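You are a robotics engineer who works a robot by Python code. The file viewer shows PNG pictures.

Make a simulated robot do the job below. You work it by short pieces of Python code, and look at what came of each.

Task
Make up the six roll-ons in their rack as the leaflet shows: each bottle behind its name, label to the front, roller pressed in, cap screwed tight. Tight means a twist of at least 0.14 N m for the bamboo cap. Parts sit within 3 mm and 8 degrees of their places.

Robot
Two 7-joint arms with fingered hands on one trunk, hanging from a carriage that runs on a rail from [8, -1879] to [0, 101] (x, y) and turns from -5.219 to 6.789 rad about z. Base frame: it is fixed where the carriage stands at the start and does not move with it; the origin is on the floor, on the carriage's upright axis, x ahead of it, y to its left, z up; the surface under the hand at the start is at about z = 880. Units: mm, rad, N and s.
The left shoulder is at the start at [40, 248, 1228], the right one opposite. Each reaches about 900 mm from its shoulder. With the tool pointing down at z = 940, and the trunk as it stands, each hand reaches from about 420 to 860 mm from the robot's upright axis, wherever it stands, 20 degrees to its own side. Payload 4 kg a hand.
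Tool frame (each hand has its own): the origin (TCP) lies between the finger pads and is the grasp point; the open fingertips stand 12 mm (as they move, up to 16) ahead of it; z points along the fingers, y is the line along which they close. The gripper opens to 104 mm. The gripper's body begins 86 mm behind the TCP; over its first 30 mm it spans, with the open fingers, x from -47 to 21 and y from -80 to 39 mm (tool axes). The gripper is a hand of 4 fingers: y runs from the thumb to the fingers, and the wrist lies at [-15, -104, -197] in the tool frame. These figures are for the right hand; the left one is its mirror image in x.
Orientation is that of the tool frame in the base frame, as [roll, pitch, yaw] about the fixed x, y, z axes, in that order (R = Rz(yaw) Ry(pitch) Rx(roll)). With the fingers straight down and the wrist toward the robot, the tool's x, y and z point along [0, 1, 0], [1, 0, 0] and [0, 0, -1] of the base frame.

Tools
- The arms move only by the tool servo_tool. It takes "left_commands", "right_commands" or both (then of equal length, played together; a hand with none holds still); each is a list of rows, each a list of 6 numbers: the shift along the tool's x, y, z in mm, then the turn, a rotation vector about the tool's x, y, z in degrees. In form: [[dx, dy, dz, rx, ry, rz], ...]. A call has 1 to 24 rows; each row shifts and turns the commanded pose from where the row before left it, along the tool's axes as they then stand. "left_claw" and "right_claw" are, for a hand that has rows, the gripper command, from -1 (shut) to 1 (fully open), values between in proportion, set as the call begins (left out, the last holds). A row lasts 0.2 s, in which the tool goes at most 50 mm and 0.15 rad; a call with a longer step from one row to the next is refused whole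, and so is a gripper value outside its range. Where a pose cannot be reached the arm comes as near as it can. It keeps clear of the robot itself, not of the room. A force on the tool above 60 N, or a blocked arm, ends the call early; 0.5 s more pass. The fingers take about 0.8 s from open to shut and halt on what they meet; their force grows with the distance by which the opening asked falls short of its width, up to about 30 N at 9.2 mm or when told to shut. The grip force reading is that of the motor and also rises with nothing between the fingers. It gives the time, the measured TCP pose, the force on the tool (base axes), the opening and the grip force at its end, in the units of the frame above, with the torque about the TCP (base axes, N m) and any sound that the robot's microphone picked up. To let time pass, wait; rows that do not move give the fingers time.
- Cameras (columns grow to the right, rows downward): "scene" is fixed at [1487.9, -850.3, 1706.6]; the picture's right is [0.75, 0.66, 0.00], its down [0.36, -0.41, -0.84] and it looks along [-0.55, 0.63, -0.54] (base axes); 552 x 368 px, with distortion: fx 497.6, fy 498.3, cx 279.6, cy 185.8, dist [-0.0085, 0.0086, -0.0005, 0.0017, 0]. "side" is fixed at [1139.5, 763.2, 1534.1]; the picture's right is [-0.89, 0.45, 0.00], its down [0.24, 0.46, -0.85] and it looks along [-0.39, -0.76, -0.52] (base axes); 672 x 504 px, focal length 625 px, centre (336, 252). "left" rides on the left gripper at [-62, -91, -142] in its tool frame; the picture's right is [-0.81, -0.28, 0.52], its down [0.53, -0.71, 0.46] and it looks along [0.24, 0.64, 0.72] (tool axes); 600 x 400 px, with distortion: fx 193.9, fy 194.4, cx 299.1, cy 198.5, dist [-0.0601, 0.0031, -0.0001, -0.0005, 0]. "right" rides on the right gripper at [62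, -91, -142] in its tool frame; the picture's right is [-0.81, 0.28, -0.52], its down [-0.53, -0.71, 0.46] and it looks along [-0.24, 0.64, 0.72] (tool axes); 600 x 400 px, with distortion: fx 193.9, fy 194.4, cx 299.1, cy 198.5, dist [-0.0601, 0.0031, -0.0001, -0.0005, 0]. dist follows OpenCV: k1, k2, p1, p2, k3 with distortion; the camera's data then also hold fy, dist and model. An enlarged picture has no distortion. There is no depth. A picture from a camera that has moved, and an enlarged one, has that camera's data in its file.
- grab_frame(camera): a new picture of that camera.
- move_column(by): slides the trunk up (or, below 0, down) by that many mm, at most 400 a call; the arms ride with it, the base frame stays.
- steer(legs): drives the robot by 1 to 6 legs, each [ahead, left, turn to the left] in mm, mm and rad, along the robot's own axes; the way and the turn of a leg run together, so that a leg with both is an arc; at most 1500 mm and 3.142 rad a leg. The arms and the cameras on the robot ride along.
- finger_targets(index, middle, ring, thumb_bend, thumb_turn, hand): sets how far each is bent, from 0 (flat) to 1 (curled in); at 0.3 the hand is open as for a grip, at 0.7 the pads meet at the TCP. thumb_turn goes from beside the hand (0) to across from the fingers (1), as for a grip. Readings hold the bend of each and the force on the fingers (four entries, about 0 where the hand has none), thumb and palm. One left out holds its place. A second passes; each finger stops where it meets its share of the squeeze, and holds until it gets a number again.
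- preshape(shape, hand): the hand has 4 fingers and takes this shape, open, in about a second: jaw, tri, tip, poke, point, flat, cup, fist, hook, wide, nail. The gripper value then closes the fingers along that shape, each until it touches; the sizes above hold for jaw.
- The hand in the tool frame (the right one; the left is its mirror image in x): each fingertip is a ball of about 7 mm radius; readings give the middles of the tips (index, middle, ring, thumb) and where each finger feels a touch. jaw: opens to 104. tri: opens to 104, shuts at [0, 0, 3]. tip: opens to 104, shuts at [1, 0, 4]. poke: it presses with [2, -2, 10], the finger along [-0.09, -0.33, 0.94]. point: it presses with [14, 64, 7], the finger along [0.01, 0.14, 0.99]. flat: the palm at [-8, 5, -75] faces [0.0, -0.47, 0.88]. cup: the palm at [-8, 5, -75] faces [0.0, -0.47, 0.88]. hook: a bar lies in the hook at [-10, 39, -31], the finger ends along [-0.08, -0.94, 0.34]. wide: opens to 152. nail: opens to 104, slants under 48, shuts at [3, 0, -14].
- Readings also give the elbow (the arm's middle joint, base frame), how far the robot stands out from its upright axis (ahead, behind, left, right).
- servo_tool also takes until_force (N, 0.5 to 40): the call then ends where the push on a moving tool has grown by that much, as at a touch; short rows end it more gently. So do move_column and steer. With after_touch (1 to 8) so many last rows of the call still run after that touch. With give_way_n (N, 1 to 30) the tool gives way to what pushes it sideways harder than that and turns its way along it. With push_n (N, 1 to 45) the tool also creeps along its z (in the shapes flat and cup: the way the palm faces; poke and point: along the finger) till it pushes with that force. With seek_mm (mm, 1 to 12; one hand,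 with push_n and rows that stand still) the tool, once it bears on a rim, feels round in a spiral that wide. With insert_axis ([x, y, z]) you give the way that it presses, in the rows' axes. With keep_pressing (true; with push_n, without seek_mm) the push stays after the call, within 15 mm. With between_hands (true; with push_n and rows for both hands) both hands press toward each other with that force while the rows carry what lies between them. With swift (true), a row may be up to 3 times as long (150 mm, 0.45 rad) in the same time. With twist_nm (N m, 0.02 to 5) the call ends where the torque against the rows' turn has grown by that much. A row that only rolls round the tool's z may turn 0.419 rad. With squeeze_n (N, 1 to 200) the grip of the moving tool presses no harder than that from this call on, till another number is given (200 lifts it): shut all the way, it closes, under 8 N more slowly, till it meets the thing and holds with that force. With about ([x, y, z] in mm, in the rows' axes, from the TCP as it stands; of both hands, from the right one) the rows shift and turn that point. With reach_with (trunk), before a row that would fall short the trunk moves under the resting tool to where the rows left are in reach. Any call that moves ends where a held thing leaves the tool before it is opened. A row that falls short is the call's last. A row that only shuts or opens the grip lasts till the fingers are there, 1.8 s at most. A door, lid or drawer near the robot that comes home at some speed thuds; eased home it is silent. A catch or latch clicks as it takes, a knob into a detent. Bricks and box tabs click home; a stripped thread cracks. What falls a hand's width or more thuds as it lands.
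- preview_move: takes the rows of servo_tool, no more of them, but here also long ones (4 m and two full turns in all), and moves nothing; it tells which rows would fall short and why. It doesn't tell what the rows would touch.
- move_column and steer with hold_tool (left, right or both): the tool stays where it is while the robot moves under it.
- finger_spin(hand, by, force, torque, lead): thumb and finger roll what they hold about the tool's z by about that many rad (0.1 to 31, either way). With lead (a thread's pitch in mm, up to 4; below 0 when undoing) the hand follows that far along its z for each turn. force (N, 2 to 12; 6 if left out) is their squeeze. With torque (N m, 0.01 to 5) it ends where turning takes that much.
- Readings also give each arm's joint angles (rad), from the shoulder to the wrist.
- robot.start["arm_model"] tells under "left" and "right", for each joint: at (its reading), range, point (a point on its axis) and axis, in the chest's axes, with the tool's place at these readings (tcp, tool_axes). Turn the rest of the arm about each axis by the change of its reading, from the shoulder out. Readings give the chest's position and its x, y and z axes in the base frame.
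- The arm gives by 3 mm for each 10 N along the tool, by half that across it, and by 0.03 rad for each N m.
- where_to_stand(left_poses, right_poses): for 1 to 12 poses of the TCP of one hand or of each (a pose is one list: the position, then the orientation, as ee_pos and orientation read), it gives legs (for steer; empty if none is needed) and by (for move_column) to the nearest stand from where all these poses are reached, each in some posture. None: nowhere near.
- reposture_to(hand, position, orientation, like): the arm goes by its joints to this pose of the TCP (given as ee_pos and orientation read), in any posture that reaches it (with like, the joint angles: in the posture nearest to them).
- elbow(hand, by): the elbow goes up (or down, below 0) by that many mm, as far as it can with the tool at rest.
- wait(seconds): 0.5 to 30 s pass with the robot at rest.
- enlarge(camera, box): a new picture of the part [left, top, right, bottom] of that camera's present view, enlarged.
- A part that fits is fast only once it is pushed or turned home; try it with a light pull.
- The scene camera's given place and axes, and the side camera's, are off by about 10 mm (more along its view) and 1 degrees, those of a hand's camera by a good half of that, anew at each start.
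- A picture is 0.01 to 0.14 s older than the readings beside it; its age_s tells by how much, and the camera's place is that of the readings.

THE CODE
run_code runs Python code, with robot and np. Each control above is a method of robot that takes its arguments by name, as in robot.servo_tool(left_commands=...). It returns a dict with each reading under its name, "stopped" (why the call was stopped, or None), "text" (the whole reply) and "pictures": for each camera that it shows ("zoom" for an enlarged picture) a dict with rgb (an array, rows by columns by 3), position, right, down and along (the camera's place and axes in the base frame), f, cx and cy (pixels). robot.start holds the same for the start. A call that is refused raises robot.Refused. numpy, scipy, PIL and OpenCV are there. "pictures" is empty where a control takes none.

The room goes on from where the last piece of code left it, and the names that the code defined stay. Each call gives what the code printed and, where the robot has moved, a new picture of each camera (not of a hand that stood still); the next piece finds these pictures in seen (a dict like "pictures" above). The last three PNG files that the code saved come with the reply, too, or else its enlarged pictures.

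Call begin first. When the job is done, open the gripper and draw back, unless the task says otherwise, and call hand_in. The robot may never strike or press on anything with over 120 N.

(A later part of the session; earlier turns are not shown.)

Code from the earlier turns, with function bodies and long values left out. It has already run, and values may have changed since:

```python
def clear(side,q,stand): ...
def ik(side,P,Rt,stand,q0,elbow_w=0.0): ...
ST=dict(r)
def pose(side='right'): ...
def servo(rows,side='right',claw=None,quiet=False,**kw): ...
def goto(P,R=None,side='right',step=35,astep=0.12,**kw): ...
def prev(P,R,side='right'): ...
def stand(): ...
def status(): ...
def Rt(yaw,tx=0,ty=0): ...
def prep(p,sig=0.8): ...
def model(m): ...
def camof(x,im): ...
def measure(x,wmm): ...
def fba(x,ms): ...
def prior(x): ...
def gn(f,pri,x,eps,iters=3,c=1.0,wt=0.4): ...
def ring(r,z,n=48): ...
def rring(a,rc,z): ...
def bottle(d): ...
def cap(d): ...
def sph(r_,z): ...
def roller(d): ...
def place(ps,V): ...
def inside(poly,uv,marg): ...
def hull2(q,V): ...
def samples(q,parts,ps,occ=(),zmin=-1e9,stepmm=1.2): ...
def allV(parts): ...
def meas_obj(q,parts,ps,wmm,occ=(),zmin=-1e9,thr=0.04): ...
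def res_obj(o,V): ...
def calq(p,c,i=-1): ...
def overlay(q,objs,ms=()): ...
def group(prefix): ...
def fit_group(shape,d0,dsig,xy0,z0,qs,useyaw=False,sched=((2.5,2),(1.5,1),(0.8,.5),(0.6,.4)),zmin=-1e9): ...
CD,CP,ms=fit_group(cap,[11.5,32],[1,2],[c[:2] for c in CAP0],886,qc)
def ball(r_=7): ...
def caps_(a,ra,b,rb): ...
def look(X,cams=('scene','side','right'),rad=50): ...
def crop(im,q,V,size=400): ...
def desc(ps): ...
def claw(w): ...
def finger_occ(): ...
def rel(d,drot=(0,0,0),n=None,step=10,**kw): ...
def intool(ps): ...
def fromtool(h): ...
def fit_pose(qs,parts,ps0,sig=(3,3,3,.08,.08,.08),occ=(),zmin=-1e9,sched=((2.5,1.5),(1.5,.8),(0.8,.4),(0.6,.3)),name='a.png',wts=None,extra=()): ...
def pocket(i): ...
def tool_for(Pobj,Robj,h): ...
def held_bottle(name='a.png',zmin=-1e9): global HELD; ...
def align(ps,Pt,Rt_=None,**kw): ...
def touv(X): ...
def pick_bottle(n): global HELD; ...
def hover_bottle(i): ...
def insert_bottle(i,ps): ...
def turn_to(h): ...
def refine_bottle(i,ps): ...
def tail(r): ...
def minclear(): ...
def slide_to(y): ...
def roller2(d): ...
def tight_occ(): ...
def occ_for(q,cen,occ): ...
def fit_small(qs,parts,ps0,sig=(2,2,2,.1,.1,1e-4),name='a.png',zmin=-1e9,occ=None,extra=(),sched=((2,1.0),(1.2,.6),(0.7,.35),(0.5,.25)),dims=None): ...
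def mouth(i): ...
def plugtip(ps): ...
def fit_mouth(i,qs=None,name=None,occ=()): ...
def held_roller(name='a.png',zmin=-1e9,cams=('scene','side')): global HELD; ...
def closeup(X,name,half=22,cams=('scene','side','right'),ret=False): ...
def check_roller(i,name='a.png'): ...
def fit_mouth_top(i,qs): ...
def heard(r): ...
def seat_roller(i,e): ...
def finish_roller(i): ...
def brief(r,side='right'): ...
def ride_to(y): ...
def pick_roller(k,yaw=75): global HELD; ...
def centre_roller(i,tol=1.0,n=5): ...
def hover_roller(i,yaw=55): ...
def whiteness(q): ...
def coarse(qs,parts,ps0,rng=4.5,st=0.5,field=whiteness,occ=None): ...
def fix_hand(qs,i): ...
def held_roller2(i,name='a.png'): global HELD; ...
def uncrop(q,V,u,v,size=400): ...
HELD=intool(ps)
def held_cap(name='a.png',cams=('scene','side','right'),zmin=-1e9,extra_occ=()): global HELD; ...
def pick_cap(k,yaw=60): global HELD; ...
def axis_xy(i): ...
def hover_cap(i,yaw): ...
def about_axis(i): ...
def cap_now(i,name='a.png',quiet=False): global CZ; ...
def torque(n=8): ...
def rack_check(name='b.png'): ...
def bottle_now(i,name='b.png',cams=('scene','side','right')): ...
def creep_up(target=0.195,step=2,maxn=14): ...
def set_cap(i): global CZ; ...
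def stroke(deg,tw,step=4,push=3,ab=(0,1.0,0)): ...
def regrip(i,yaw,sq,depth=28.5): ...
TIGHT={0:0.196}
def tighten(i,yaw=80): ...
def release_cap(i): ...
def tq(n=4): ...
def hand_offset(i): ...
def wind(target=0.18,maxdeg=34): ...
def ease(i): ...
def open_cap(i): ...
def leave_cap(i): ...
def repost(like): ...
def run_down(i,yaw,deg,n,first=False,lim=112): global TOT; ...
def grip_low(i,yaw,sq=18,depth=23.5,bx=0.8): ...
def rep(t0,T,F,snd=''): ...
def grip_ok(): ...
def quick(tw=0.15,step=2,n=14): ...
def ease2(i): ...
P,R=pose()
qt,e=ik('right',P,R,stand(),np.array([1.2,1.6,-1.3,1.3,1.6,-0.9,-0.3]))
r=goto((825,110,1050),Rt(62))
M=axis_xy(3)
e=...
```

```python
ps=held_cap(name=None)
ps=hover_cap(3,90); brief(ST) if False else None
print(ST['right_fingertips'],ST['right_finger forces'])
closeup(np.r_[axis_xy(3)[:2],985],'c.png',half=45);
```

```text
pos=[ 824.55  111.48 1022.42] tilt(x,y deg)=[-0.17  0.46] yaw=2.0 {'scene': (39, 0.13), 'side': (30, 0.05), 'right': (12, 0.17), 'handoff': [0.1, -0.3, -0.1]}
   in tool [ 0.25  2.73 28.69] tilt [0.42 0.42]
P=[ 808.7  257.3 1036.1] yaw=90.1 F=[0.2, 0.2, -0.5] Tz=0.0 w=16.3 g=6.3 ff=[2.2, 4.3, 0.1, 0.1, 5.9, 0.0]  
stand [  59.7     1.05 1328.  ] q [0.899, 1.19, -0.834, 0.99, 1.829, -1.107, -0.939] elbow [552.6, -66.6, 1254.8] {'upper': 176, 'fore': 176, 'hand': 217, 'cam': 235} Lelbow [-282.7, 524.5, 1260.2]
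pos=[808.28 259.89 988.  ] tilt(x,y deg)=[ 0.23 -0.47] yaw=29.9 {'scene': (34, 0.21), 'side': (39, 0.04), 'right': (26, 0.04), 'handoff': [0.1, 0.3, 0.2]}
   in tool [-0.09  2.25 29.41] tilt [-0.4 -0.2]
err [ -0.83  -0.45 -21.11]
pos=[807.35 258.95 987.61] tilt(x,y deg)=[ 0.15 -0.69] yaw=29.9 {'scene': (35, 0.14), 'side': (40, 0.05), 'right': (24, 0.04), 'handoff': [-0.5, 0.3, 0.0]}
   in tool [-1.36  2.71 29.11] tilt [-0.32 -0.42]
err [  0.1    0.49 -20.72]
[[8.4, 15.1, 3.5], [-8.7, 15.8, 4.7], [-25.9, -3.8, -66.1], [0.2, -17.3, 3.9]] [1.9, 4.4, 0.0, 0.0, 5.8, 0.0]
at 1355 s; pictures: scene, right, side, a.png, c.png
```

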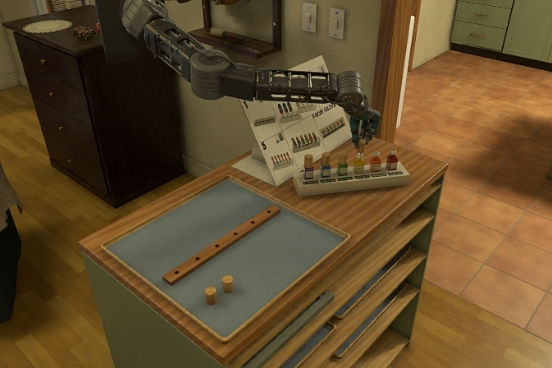

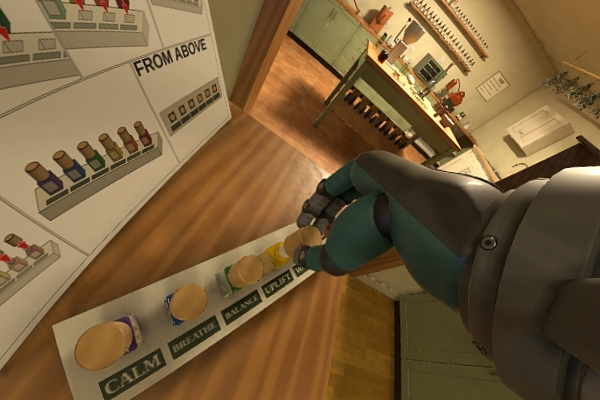

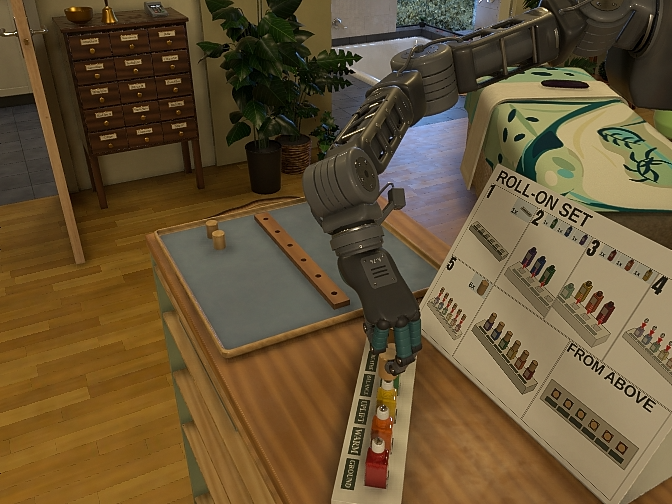

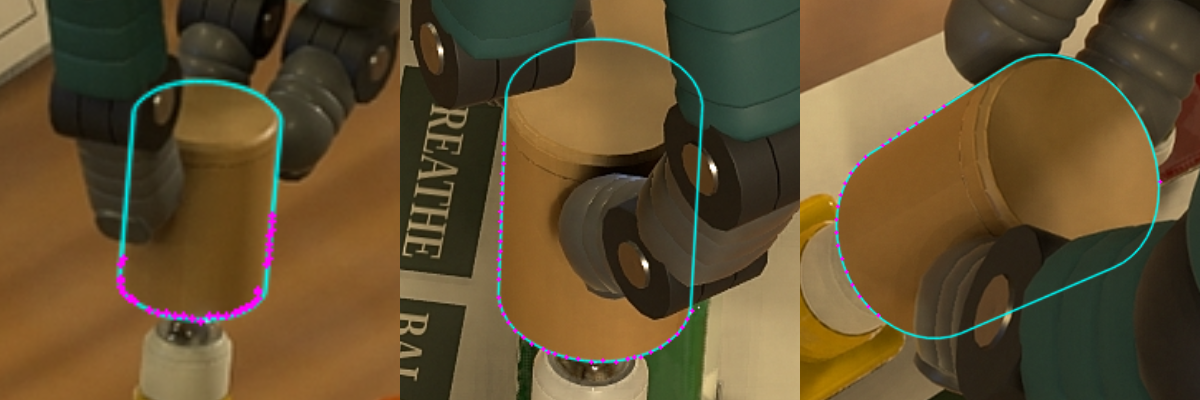

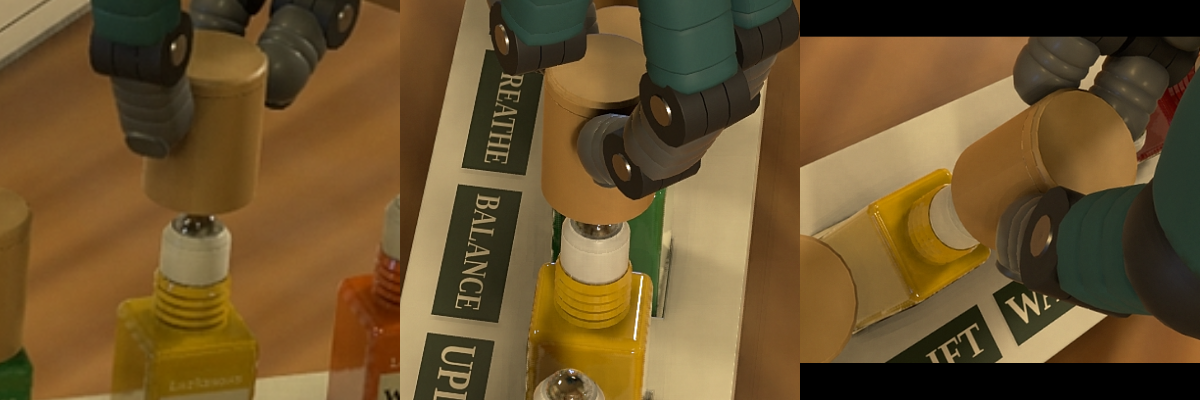

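```python
ps=set_cap(3); rm=ps[:3]-axis_xy(3)
if -5.8<rm[2]<-3.6 and np.linalg.norm(rm[:2])<1.5:
    r=run_down(3,90,76,3,first=True)
status()
```

```text
P=[806.4 256.7 999. ] yaw=90.1 F=[0.3, 0.2, -0.2] Tz=0.03 w=18.3 g=6.2 ff=[1.7, 4.5, 0.0, 0.1, 5.9, 0.0]  
P=[805.8 256.3 990.2] yaw=90.1 F=[0.2, 0.2, 0.8] Tz=0.01 w=20.0 g=7.8 ff=[2.0, 5.3, 0.1, 0.0, 6.7, 0.1] STOP stopped in row 12 (right hand): the force on the tool changed by as mu 
pos=[807.59 259.   962.14] tilt(x,y deg)=[ 0.04 -0.68] yaw=29.9 {'scene': (42, 0.27), 'side': (41, 0.04), 'right': (24, 0.1), 'handoff': [0.6, -0.2, 0.1]}
   in tool [-1.71  2.57 28.08] tilt [-0.21 -0.42]
rel mouth [ 0.14 -0.44 -4.75]
turned 76 total 76 z 961.65 off [-0.47  0.75] tilt [-0.64  0.05] Tz 0.01 F [0.5, 0.7, 4.5] ff 3.2,6.1,7.8 q1 0.771 clear 142  
turned 76 total 152 z 961.16 off [0.29 1.64] tilt [0.23 0.24] Tz 0.05 F [-1.5, -0.7, 2.7] ff 5.9,4.7,10.4 q1 0.726 clear 140  
turned 76 total 228 z 960.55 off [0.23 0.93] tilt [-0.39 -0.08] Tz 0.0 F [-0.9, -1.1, 3.1] ff 6.3,5.3,11.6 q1 0.679 clear 137  
stand [  59.8     1.05 1328.  ] q [0.679, 1.211, -0.801, 1.417, 0.738, -1.079, 1.096] elbow [542.3, -90.8, 1234.9] {'upper': 180, 'fore': 137, 'hand': 194, 'cam': 174} Lelbow [-282.7, 524.5, 1260.2]
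at 1384 s; pictures: scene, right, side, a.png
```

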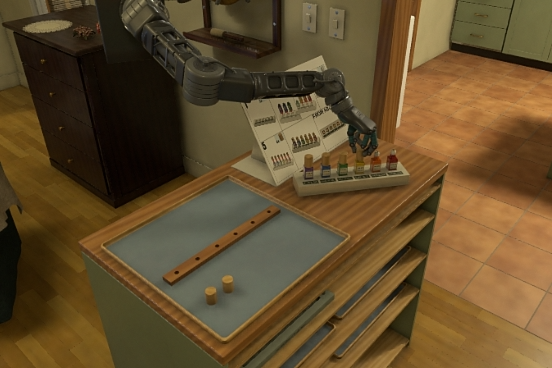

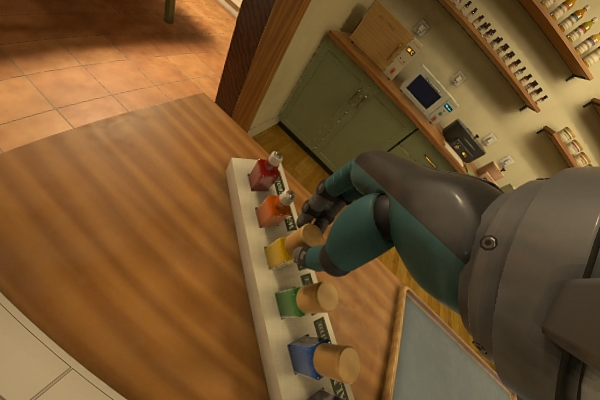

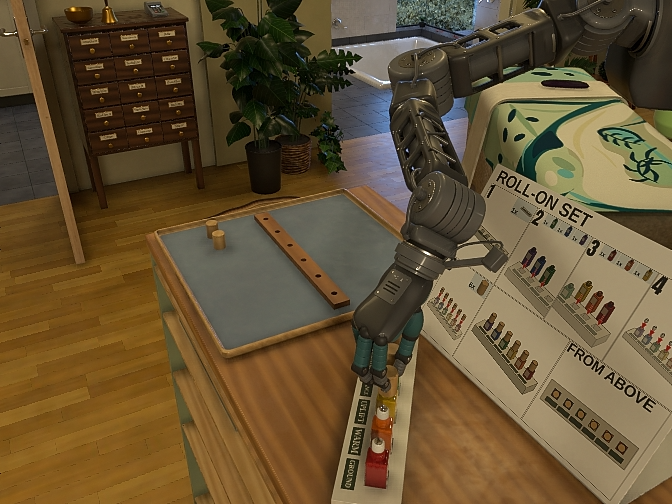

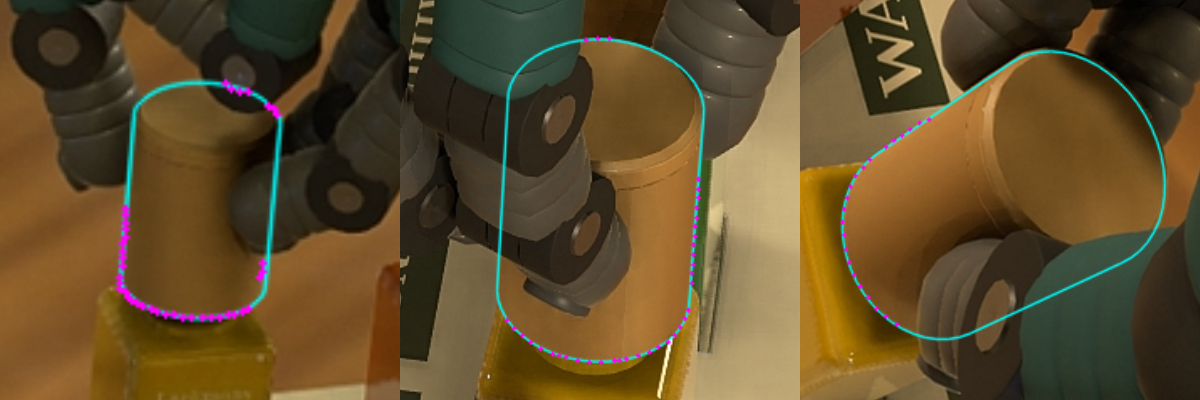

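```python
r=run_down(3,90,76,14); status()
ps,qs=cap_now(3)
```

```text
turned 76 total 304 z 960.20 off [0.81 0.86] tilt [-0.03  0.2 ] Tz -0.01 F [-1.4, 0.1, 3.3] ff 6.6,4.9,11.2 q1 0.648 clear 134  
turned 76 total 380 z 959.45 off [-0.32  0.5 ] tilt [-0.23 -0.03] Tz 0.04 F [0.5, 0.4, 2.2] ff 5.8,7.2,10.8 q1 0.604 clear 132  
turned 76 total 456 z 959.23 off [-0.64  1.75] tilt [-0.46  0.35] Tz 0.04 F [0.4, -1.5, 2.0] ff 6.0,6.3,11.2 q1 0.592 clear 128  
turned 76 total 532 z 958.59 off [-0.28  0.01] tilt [-0.5  -0.37] Tz 0.0 F [1.0, 1.0, 2.3] ff 4.2,8.0,10.7 q1 0.548 clear 126  
turned 76 total 607 z 957.81 off [-1.08  1.64] tilt [-0.11 -0.21] Tz 0.05 F [0.8, -1.3, 3.1] ff 5.0,7.2,11.0 q1 0.536 clear 123  
turned 76 total 683 z 957.54 off [0.28 0.69] tilt [-0.28  0.12] Tz 0.06 F [-0.7, -0.8, 3.0] ff 7.0,5.1,11.0 q1 0.515 clear 122  
turned 76 total 759 z 957.07 off [0.05 0.58] tilt [-0.17  0.07] Tz 0.05 F [0.7, -0.4, 3.3] ff 5.4,5.5,10.0 q1 0.49 clear 119  
turned 76 total 835 z 956.58 off [0.01 0.85] tilt [-0.25  0.15] Tz 0.01 F [0.0, -0.6, 2.5] ff 4.8,6.1,10.1 q1 0.483 clear 118  
turned 76 total 911 z 955.96 off [0.18 0.62] tilt [-0.08  0.03] Tz 0.06 F [-0.4, 0.2, 2.2] ff 4.8,5.8,10.4 q1 0.466 clear 114  
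turned 76 total 987 z 955.63 off [-0.12  0.47] tilt [0.08 0.12] Tz 0.04 F [0.2, 0.2, 3.4] ff 7.0,4.7,11.0 q1 0.456 clear 111  
  elbow up 128 0.597
turned 76 total 1063 z 955.51 off [ 0.08 -1.4 ] tilt [-0.11 -0.48] Tz 0.02 F [0.4, 1.3, 2.8] ff 5.5,7.6,10.4 q1 0.56 clear 125  
turned 53 total 1116 z 954.25 off [-0.76  0.96] tilt [-1.11  0.77] Tz 0.09 F [1.2, 1.0, 0.4] ff 5.3,7.4,9.9 q1 0.501 clear 147  stopped in row 14 (right hand): the torque grew by the amount asked; the commanded pose is now the measured one
stand [  59.3     1.05 1327.3 ] q [0.501, 1.223, -0.593, 1.382, 0.965, -0.874, 0.55] elbow [535.9, -107.9, 1230.0] {'upper': 188, 'fore': 147, 'hand': 189, 'cam': 164} Lelbow [-283.5, 523.3, 1260.8]
cap pos=[806.68 260.4  954.22] tilt(x,y deg)=[-1.09  0.85] yaw=0.0 rel [ -0.77   0.97 -12.67] {'scene': (47, 0.06), 'side': (40, 0.25), 'right': (25, 0.26), 'handoff': [0.7, -1.0, 0.4]}
at 1508 s; pictures: scene, right, side, a.png
```

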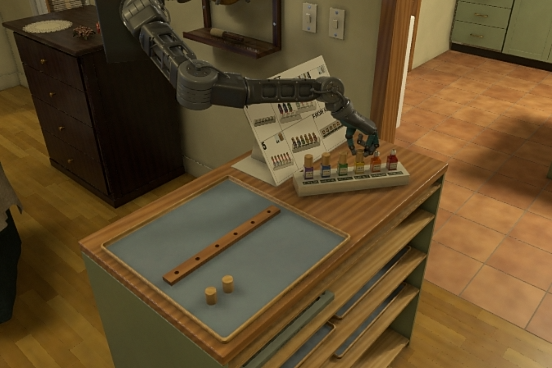

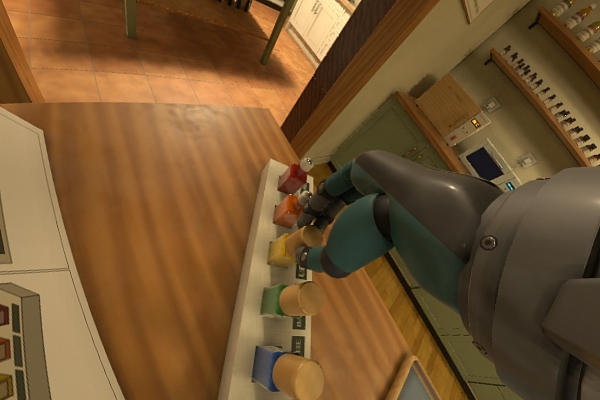

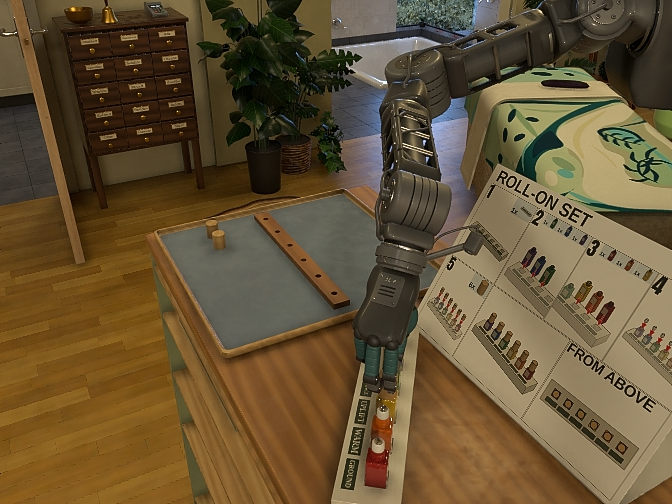

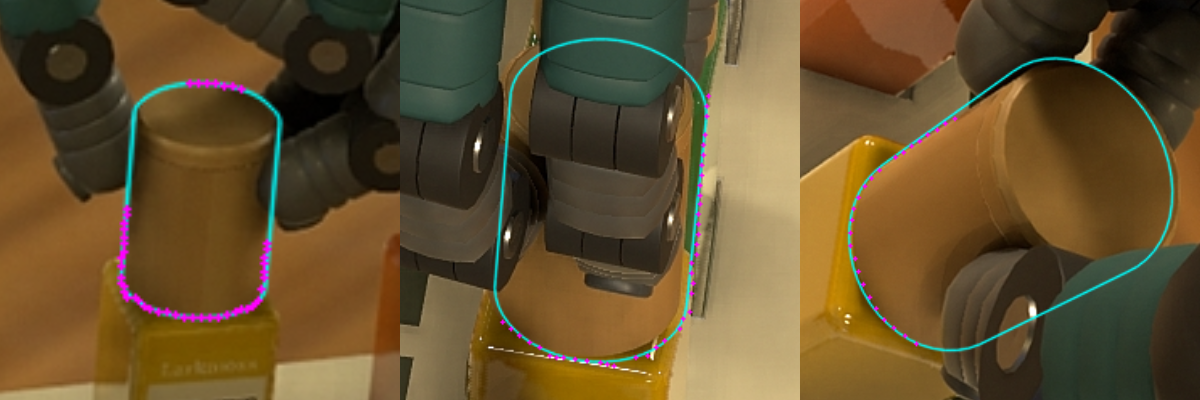

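```python
r=servo([[0,0,0,0,0,-2.5]]*2,about=[0,1.0,0],quiet=True)
open_cap(3); ps,qs=cap_now(3,name=None); CZ=954.75
print(prev(np.r_[axis_xy(3)[:2],982],Rt(100)))
r=grip_low(3,100,sq=17); status()
T=quick(0.15)
ok=grip_ok()
if ok:
    ease2(3); open_cap(3)
print(ok,ST['right_fingertips'])
```

```text
P=[804.8 258.9 981.8] yaw=41.7 F=[0.4, 0.7, -0.3] Tz=0.0 w=33.3 g=0.0 ff=[0.0, 0.0, 0.0, 0.0, 0.1, 0.0]  
cap pos=[807.33 259.91 954.87] tilt(x,y deg)=[0.03 0.08] yaw=-0.0 rel [ -0.11   0.48 -12.01] {'scene': (75, 0.06), 'side': (5, 0.46), 'right': (37, 0.08), 'handoff': [0.2, -0.3, 0.1]}
every row is in reach
right fingertips at the last pose, as now bent (base frame): [[795.0, 281.0, 978.0], [813.0, 284.0, 978.0], [834.0, 257.0, 1038.0], [812.0, 236.0, 979.0]]
None
no-load T -0.002 [-0.  -0.1  0. ]
[[9.5, 14.6, 3.0], [-9.1, 14.5, 4.0], [-25.7, -4.1, -65.0], [0.1, -16.6, 3.1]] [4.7, 6.2, 0.0, 0.0, 11.4, 0.0] [0.4, -1.5, -1.2] centring (tool) [ 1.5 -0.6]
stand [  59.      1.05 1327.3 ] q [0.792, 0.977, -0.508, 0.749, 1.641, -1.258, -1.246] elbow [543.3, -24.4, 1212.0] {'upper': 118, 'fore': 119, 'hand': 190, 'cam': 219} Lelbow [-283.5, 523.3, 1260.8]
stopped in row 14 (right hand): the torque grew by the amount asked; the commanded pose is now the measured one
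5.2s yaw 74.8 T 0.140 F [ 3.  -0.1  0. ] ff 10.9,6.7,17.9 idx [8.6, 15.4, 3.7] thumb [-0.9, -17.0, 3.1] g 17.4 
5.6s yaw 74.8 T 0.200 F [ 1.4 -1.   0. ] ff 11.0,6.3,17.7 idx [8.6, 15.4, 3.7] thumb [-0.9, -17.0, 3.1] g 17.4 
5.9s yaw 74.8 T 0.200 F [ 2.2 -0.5 -0.3] ff 11.0,6.3,17.7 idx [8.6, 15.4, 3.7] thumb [-0.9, -17.0, 3.1] g 17.6 
6.2s yaw 74.8 T 0.200 F [ 1.4 -1.1  0.4] ff 11.0,6.2,17.7 idx [8.6, 15.4, 3.7] thumb [-0.9, -17.0, 3.1] g 17.0 
6.5s yaw 74.8 T 0.170 F [ 2.1 -1.2  0.2] ff 11.0,6.2,17.7 idx [8.6, 15.4, 3.7] thumb [-0.9, -17.0, 3.1] g 17.0 
mean T 0.182
 ease 82.2 0.13 
 ease 84.4 0.105 
 ease 87.1 -0.015 
P=[808.2 259.8 978.4] yaw=87.1 F=[-0.4, -1.2, 0.2] Tz=0.0 w=32.9 g=0.0 ff=[0.1, 0.0, 0.0, 0.0, 0.0, 0.1]  
True [[8.1, 23.2, 4.0], [-9.5, 23.1, 3.8], [-25.3, -7.6, -55.5], [-0.2, -23.3, 3.2]]
at 1535 s; pictures: scene, right, side, 2131_zoom.png, 2132_zoom.png, 2134_zoom.png
```

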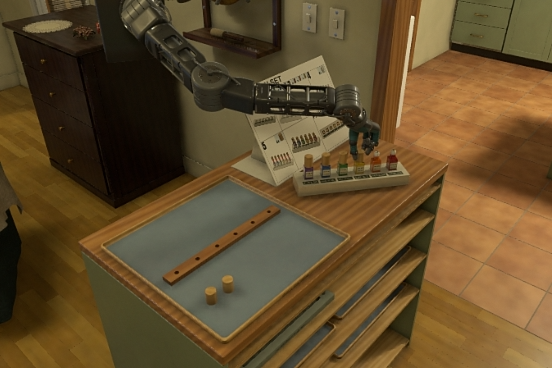

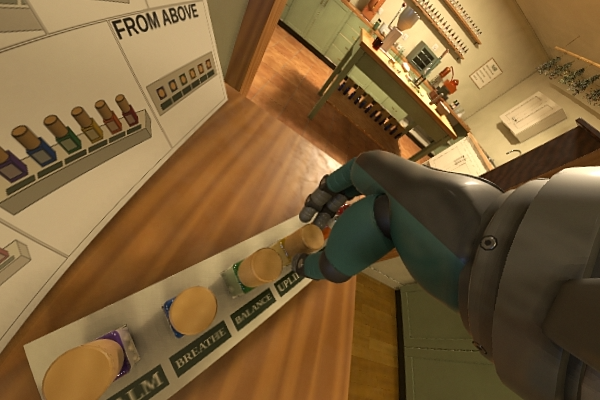

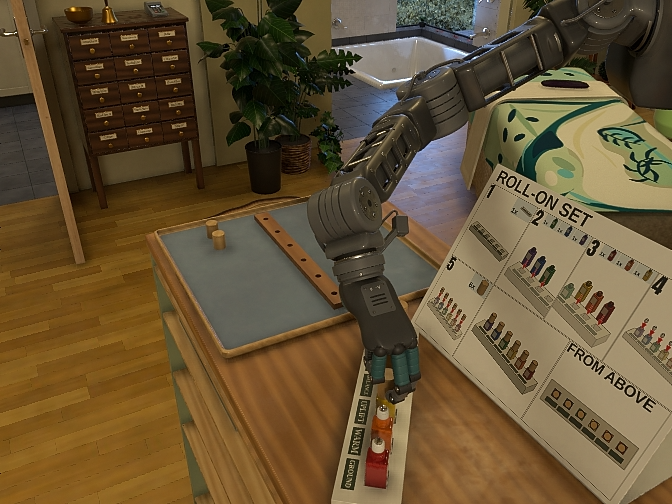

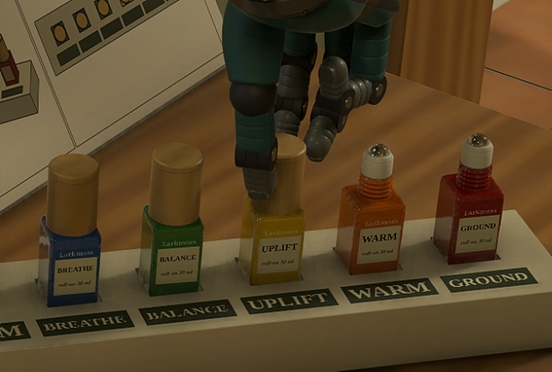

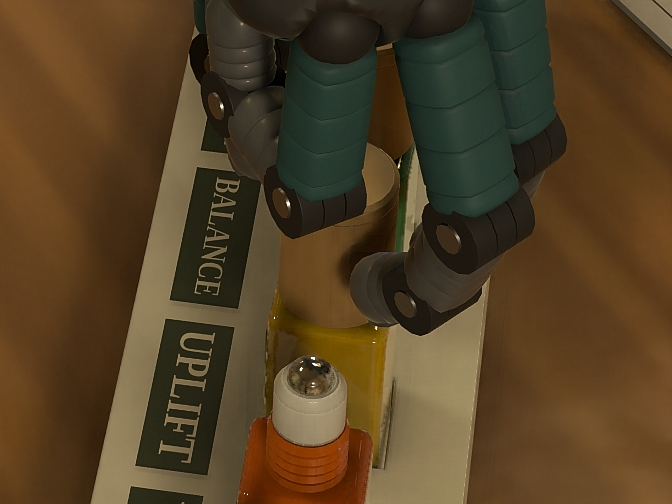

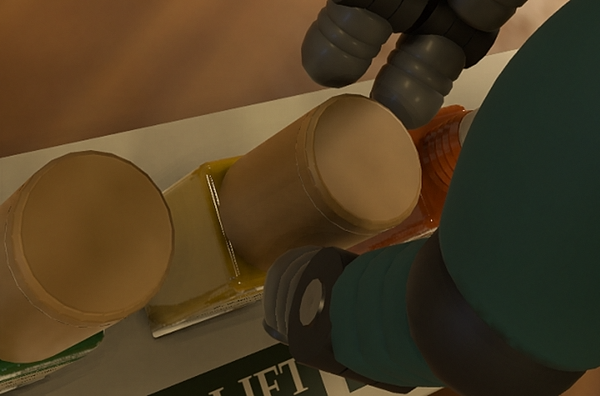

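```python
TIGHT[3]=0.182
leave_cap(3); rack_check(name=None); status()
r=goto((825,120,1055),Rt(65)); status(); assert not r['stopped']
turn_to(0.8)
r=goto((825,-10,1055),Rt(55)); status(); assert not r['stopped']
ride_to(-245); 
r=goto((790,-305,1170),Rt(45)); status()
P,R=pose(); qt,e=ik('right',P,R,stand(),np.array([1.3,1.6,-1.3,1.3,1.6,-0.9,-0.3])); print(qt.round(2),e)
```

```text
bottle 3 pos=[807.68 258.73 893.8 ] tilt(x,y deg)=[0.18 0.13] yaw=-36.7 off pocket [-0.78  1.  ] yaw off 1.0 {'scene': (102, 0.05), 'side': (17, 0.24), 'right': (30, 0.27), 'handoff': [-0.2, 0.2, -0.0]}
cap pos=[807.61 259.19 954.8 ] tilt(x,y deg)=[0.3  0.37] yaw=-0.0 rel [ -0.3    0.3  -12.18] {'scene': (82, 0.14), 'side': (80, 0.11), 'right': (62, 0.09), 'handoff': [0.1, 0.2, 0.2]}
rack shift [-0.04 -0.08] turn deg -0.0 res 0.11 301
stand [  59.1     1.05 1327.8 ] q [0.693, 1.131, -0.487, 1.044, 1.62, -1.147, -0.846] elbow [539.3, -70.5, 1229.0] {'upper': 163, 'fore': 161, 'hand': 218, 'cam': 229} Lelbow [-283.5, 523.3, 1260.8]
P=[ 824.5  118.9 1054.2] yaw=64.8 F=[1.0, 1.0, 0.8] Tz=0.03 w=32.9 g=0.0 ff=[0.0, 0.0, 0.0, 0.0, 0.1, 0.0]  
stand [  59.7     1.05 1324.3 ] q [0.178, 1.751, -0.606, 1.351, 2.278, -0.653, -0.686] elbow [526.2, -173.6, 1371.7] {'upper': 286, 'fore': 274, 'hand': 241, 'cam': 230} Lelbow [-281.1, 524.0, 1259.9]
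stand [  59.1    0.8 1328.3] q [0.763, 1.031, -0.48, 1.136, 1.382, -1.148, -0.522] elbow [501.1, -172.6, 1218.8] {'upper': 246, 'fore': 221, 'hand': 242, 'cam': 231} Lelbow [-159.1, 581.7, 1260.8]
P=[ 824.    -9.8 1056.5] yaw=55.1 F=[0.6, 0.3, 0.2] Tz=0.05 w=32.9 g=0.2 ff=[0.0, 0.0, 0.1, 0.1, 0.0, 0.0]  
stand [  59.2    0.8 1328.3] q [0.302, 1.375, -0.283, 1.292, 1.667, -0.949, -0.476] elbow [464.3, -270.3, 1268.4] {'upper': 329, 'fore': 307, 'hand': 255, 'cam': 252} Lelbow [-159.1, 581.7, 1260.8]
P=[ 826.9 -313.7 1055.9] yaw=55.0 F=[-0.4, 0.4, -0.7] Tz=0.03 w=32.9 g=0.0 ff=[0.1, 0.0, 0.1, 0.1, 0.0, 0.0]  
stand [-243.4    0.8 1327.9] q [0.307, 1.372, -0.284, 1.288, 1.663, -0.955, -0.478] elbow [469.8, -574.5, 1268.4] {'upper': 569, 'fore': 562, 'hand': 452, 'cam': 477} Lelbow [-158.3, 276.1, 1261.6]
>> 
P=[ 789.4 -305.6 1169.1] yaw=45.2 F=[0.3, -0.3, 0.4] Tz=0.02 w=32.9 g=0.1 ff=[0.1, 0.0, 0.1, 0.0, 0.0, 0.1]  
stand [-243.8    0.8 1327.9] q [0.232, 1.791, -0.337, 1.573, 1.841, -0.827, -0.084] elbow [445.4, -604.4, 1395.3] {'upper': 570, 'fore': 559, 'hand': 459, 'cam': 466} Lelbow [-158.3, 276.1, 1261.6]
[ 1.34  1.62 -1.25  1.57  1.62 -1.01 -0.05] 0.0006651435385072029
at 1547 s; pictures: scene, right, left, side, b.png
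```

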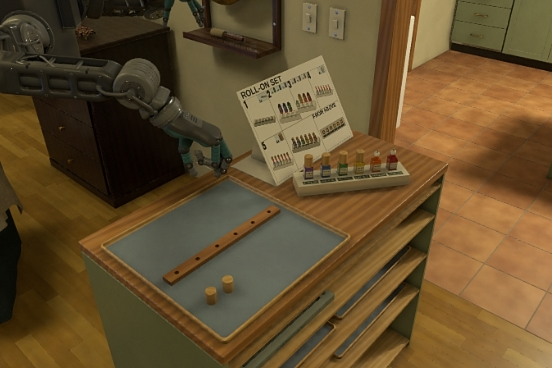

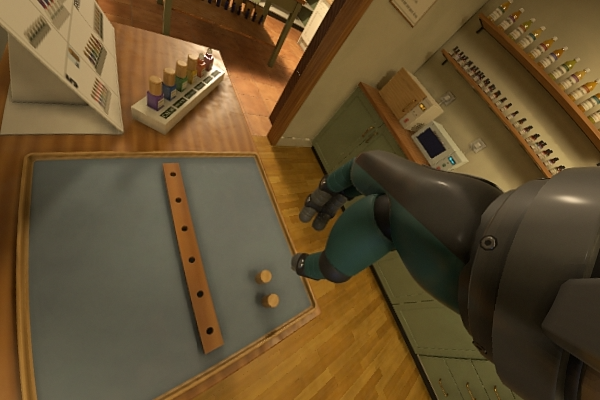

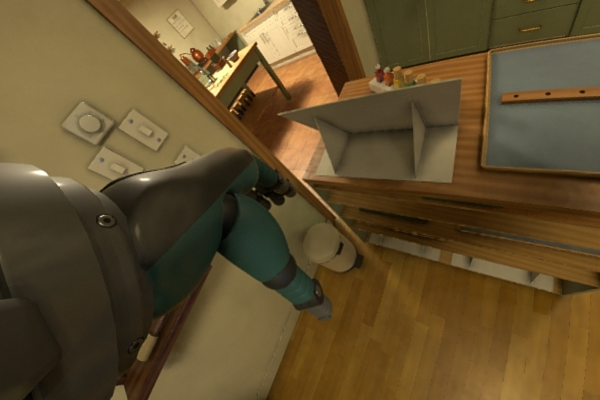

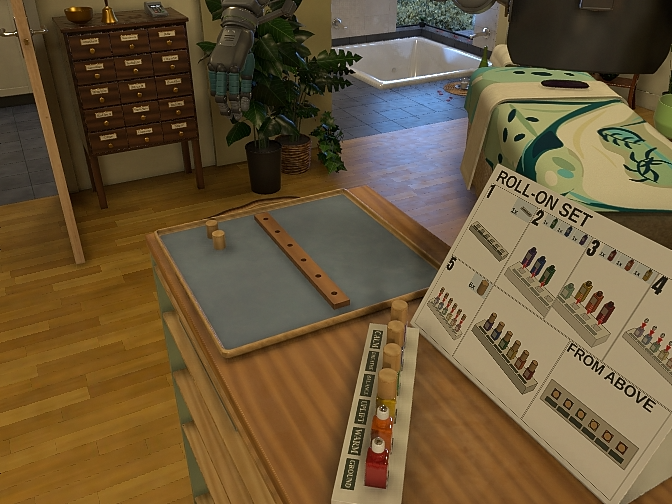

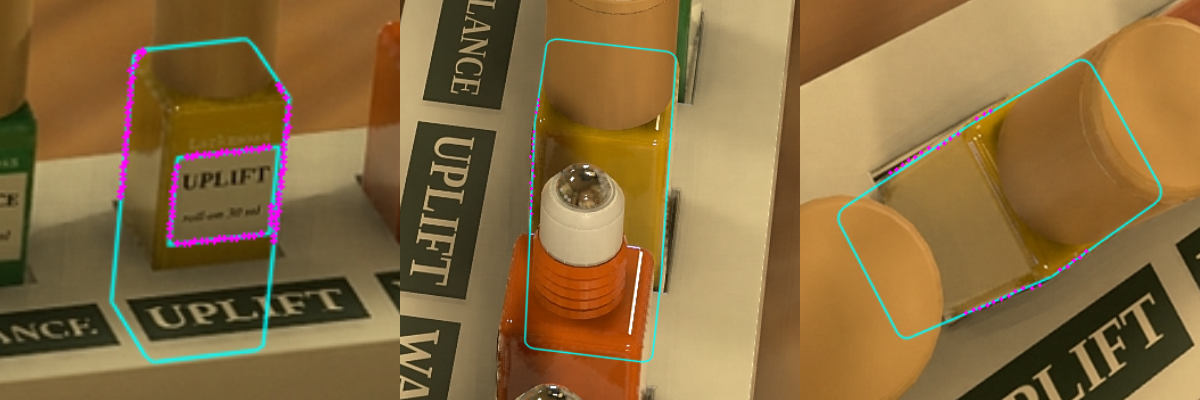

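```python
repost([1.3,1.6,-1.3,1.3,1.6,-0.9,-0.3])
r=goto((CP[1][0],CP[1][1],1040),Rt(45)); status()
print(prev((CP[1][0],CP[1][1],914),Rt(45)))
assert ST['right_joint angles'][0]>0.4
ps=pick_cap(1,yaw=45); status(); print(ST['right_finger forces'])
```

```text
P=[ 789.8 -305.9 1167.4] yaw=45.2 F=[-0.3, 0.0, -0.4] Tz=0.03 w=32.9 g=0.1 ff=[0.1, 0.1, 0.0, 0.0, 0.0, 0.0]  
stand [-245.     0.8 1325. ] q [0.96, 1.637, -0.894, 1.571, 1.649, -0.993, -0.052] elbow [449.0, -609.3, 1339.9] {'upper': 570, 'fore': 559, 'hand': 459, 'cam': 467} Lelbow [-157.2, 279.6, 1259.4]
P=[ 847.5 -320.8 1041.8] yaw=44.9 F=[0.1, 0.0, -0.1] Tz=0.01 w=32.9 g=0.0 ff=[0.0, 0.1, 0.0, 0.0, 0.0, 0.0]  
stand [-243.9    0.8 1329. ] q [0.833, 1.442, -0.977, 1.25, 1.698, -0.782, -0.284] elbow [475.2, -569.2, 1296.0] {'upper': 570, 'fore': 557, 'hand': 464, 'cam': 468} Lelbow [-158.4, 276.6, 1262.1]
every row is in reach
right fingertips at the last pose, as now bent (base frame): [[859.0, -297.0, 911.0], [871.0, -309.0, 910.0], [861.0, -342.0, 970.0], [832.0, -336.0, 911.0]]
None
stand [-243.9    0.8 1329. ] q [0.742, 1.367, -0.998, 1.159, 1.758, -0.665, -0.368] elbow [481.2, -555.1, 1275.0] {'upper': 568, 'fore': 542, 'hand': 448, 'cam': 455} Lelbow [-158.4, 276.6, 1262.1]
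P=[ 848.2 -319.2  938.1] yaw=44.9 F=[-0.2, 0.0, -0.6] Tz=0.0 w=35.1 g=0.1 ff=[0.0, 0.0, 0.1, 0.0, 0.0, 0.1]  
offset [ -0.09  -2.11 -52.68] {'right': (55, 0.08), 'handoff': [0.0, -0.0, 0.0]}
offset [  0.26   0.28 -52.28] {'right': (58, 0.06), 'handoff': [0.0, -0.0, 0.0]}
P=[ 848.6 -319.5  914.1] yaw=45.1 F=[0.3, -0.4, 0.2] Tz=-0.02 w=35.1 g=0.1 ff=[0.0, 0.0, 0.0, 0.1, 0.0, 0.0]  
P=[ 848.4 -319.5  913.9] yaw=45.1 F=[0.1, -0.2, 0.0] Tz=0.02 w=18.2 g=9.2 ff=[3.9, 4.4, 0.0, 0.0, 8.1, 0.0]  
[[8.0, 14.0, 4.4], [-8.9, 15.1, 3.9], [-24.3, -5.5, -65.1], [-0.9, -17.7, 3.0]]
P=[ 848.  -320.1  964.4] yaw=45.1 F=[0.0, 0.5, 0.1] Tz=-0.03 w=18.2 g=8.9 ff=[3.9, 4.3, 0.0, 0.0, 8.1, 0.1]  
pos=[ 848.38 -319.15  935.75] tilt(x,y deg)=[-0.17  0.63] yaw=0.0 {'scene': (38, 0.05), 'side': (45, 0.08), 'right': (25, 0.05), 'handoff': [0.2, -0.4, 0.1]}
   in tool [ 0.49  0.87 28.65] tilt [0.39 0.47]
stand [-244.     0.8 1329. ] q [0.771, 1.431, -0.92, 1.243, 1.7, -0.773, -0.298] elbow [475.8, -568.6, 1292.0] {'upper': 570, 'fore': 555, 'hand': 461, 'cam': 466} Lelbow [-157.7, 274.5, 1258.3]
[4.1, 4.0, 0.0, 0.0, 7.9, 0.0]
at 1563 s; pictures: scene, right, side, c.png
```

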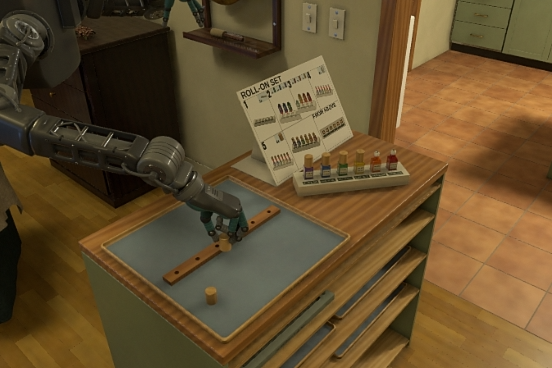

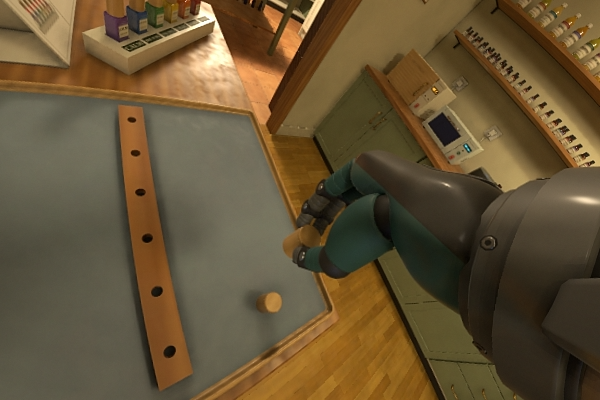

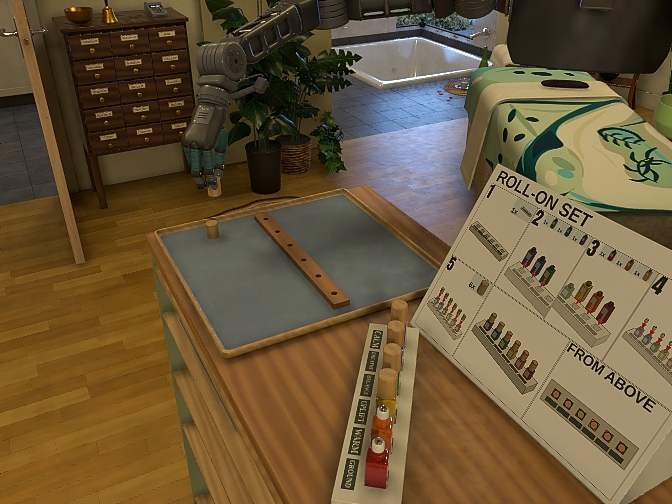

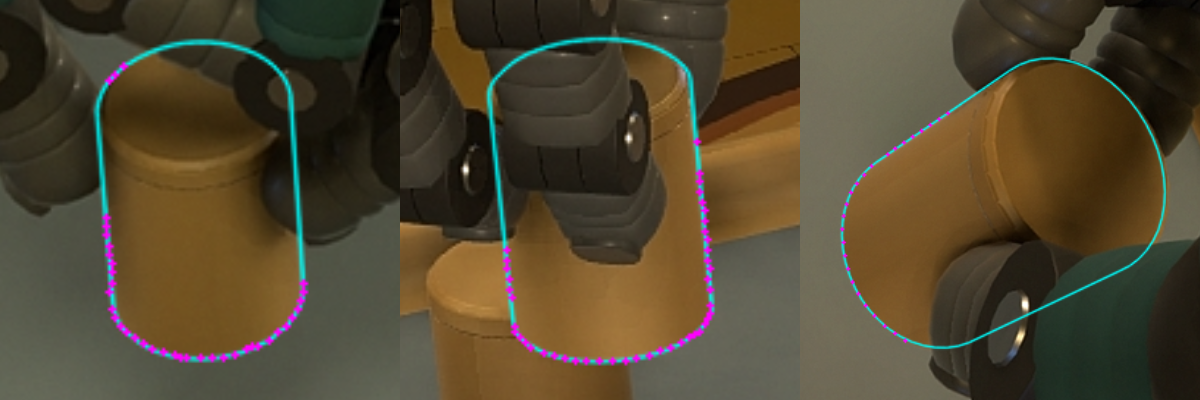

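```python
r=rel([0,0,15],n=1,quiet=True)
ride_to(78)
r=goto((850,150,1050),Rt(55)); status(); assert not r['stopped']
q0=np.array(ST['right_joint angles'])
for i in (4,5):
    M=axis_xy(i)
    for s in [(80,1.05,1330),(80,1.15,1330),(80,1.15,1360),(85,1.2,1330),(85,1.2,1360)]:
        out=[]; q=np.array([0.9,1.2,-0.85,1.0,1.5,-1.0,-0.3])
        for yaw in (40,60,70,80,90,100):
            q,e=ik('right',np.r_[M[:2],979],Rt(yaw),np.array(s,float),q); c=clear('right',q,np.array(s,float))
            out.append(f"{yaw}:q4={q[3]:.2f},c={min(c.values())}"+('!' if e>0.5 else ''))
        q=np.array([0.9,1.2,-0.85,1.3,0.8,-1.0,0.9])
        for yaw in (10,-5):
            q,e=ik('right',np.r_[M[:2],979],Rt(yaw),np.array(s,float),q); c=clear('right',q,np.array(s,float))
            out.append(f"{yaw}:q4={q[3]:.2f},q7={q[6]:.2f},c={min(c.values())}"+('!' if e>0.5 else ''))
        print(i,s,' '.join(out))
print([ (j['range']) for j in robot.start['arm_model']['right']['joints']] if 'joints' in robot.start['arm_model']['right'] else robot.start['arm_model']['right'].keys())
```

```text
P=[ 847.5    4.7 1050.8] yaw=45.2 F=[0.5, -0.5, -0.1] Tz=0.01 w=16.9 g=8.7 ff=[4.3, 4.6, 0.0, 0.0, 8.3, 0.1]  
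stand [  78.9    0.8 1329.7] q [0.789, 1.443, -0.906, 1.251, 1.691, -0.806, -0.29] elbow [475.0, -244.5, 1297.2] {'upper': 317, 'fore': 296, 'hand': 268, 'cam': 251} Lelbow [-159.8, 601.0, 1260.9]
>> 
P=[ 849.1  147.1 1047.3] yaw=55.0 F=[-0.2, -0.6, 0.6] Tz=-0.01 w=16.9 g=9.3 ff=[4.1, 4.6, 0.0, 0.0, 8.2, 0.1]  
stand [  79.2    0.8 1329.7] q [0.995, 1.082, -0.888, 1.063, 1.457, -0.965, -0.332] elbow [510.7, -144.7, 1252.5] {'upper': 235, 'fore': 213, 'hand': 262, 'cam': 242} Lelbow [-160.6, 599.7, 1260.6]
4 (80, 1.05, 1330) 40:q4=1.15,c=138 60:q4=1.01,c=133 70:q4=0.89,c=124 80:q4=0.74,c=109 90:q4=0.51,c=99 100:q4=0.18,c=117! 10:q4=1.19,q7=1.07,c=118 -5:q4=1.13,q7=1.30,c=104
4 (80, 1.15, 1330) 40:q4=1.24,c=160 60:q4=1.11,c=157 70:q4=1.01,c=146 80:q4=0.88,c=130 90:q4=0.71,c=113 100:q4=0.43,c=106 10:q4=1.29,q7=1.16,c=140 -5:q4=1.25,q7=1.38,c=127
4 (80, 1.15, 1360) 40:q4=1.19,c=165 60:q4=1.05,c=161 70:q4=0.95,c=151 80:q4=0.81,c=136 90:q4=0.61,c=122 100:q4=0.18,c=134! 10:q4=1.24,q7=1.18,c=148 -5:q4=1.19,q7=1.40,c=135
4 (85, 1.2, 1330) 40:q4=1.29,c=173 60:q4=1.16,c=173 70:q4=1.06,c=162 80:q4=0.94,c=146 90:q4=0.78,c=128 100:q4=0.57,c=113 10:q4=1.35,q7=1.22,c=155 -5:q4=1.31,q7=1.44,c=143
4 (85, 1.2, 1360) 40:q4=1.24,c=180 60:q4=1.10,c=178 70:q4=1.00,c=169 80:q4=0.87,c=153 90:q4=0.70,c=135 100:q4=0.43,c=127 10:q4=1.30,q7=1.25,c=163 -5:q4=1.26,q7=1.46,c=151
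5 (80, 1.05, 1330) 40:q4=0.81,c=104 60:q4=0.58,c=94 70:q4=0.18,c=114 80:q4=0.18,c=116! 90:q4=0.18,c=117! 100:q4=0.18,c=119! 10:q4=0.85,q7=0.92,c=90 -5:q4=0.76,q7=1.16,c=86
5 (80, 1.15, 1330) 40:q4=0.95,c=119 60:q4=0.77,c=104 70:q4=0.60,c=98 80:q4=0.18,c=118! 90:q4=0.18,c=119! 100:q4=0.18,c=120! 10:q4=1.00,q7=0.99,c=104 -5:q4=0.93,q7=1.23,c=94
5 (80, 1.15, 1360) 40:q4=0.89,c=132 60:q4=0.68,c=117 70:q4=0.47,c=117 80:q4=0.18,c=133! 90:q4=0.18,c=135! 100:q4=0.18,c=137! 10:q4=0.94,q7=1.00,c=119 -5:q4=0.86,q7=1.24,c=111
5 (85, 1.2, 1330) 40:q4=1.02,c=131 60:q4=0.85,c=115 70:q4=0.71,c=105 80:q4=0.47,c=105 90:q4=0.18,c=120! 100:q4=0.18,c=121! 10:q4=1.07,q7=1.04,c=116 -5:q4=1.01,q7=1.27,c=104
5 (85, 1.2, 1360) 40:q4=0.96,c=144 60:q4=0.78,c=127 70:q4=0.61,c=119 80:q4=0.19,c=134 90:q4=0.18,c=135! 100:q4=0.18,c=137! 10:q4=1.02,q7=1.05,c=131 -5:q4=0.95,q7=1.29,c=121
dict_keys(['at', 'range', 'point', 'axis', 'slides', 'tcp', 'tool_axes'])
at 1568 s; pictures: scene, right, left, side
```

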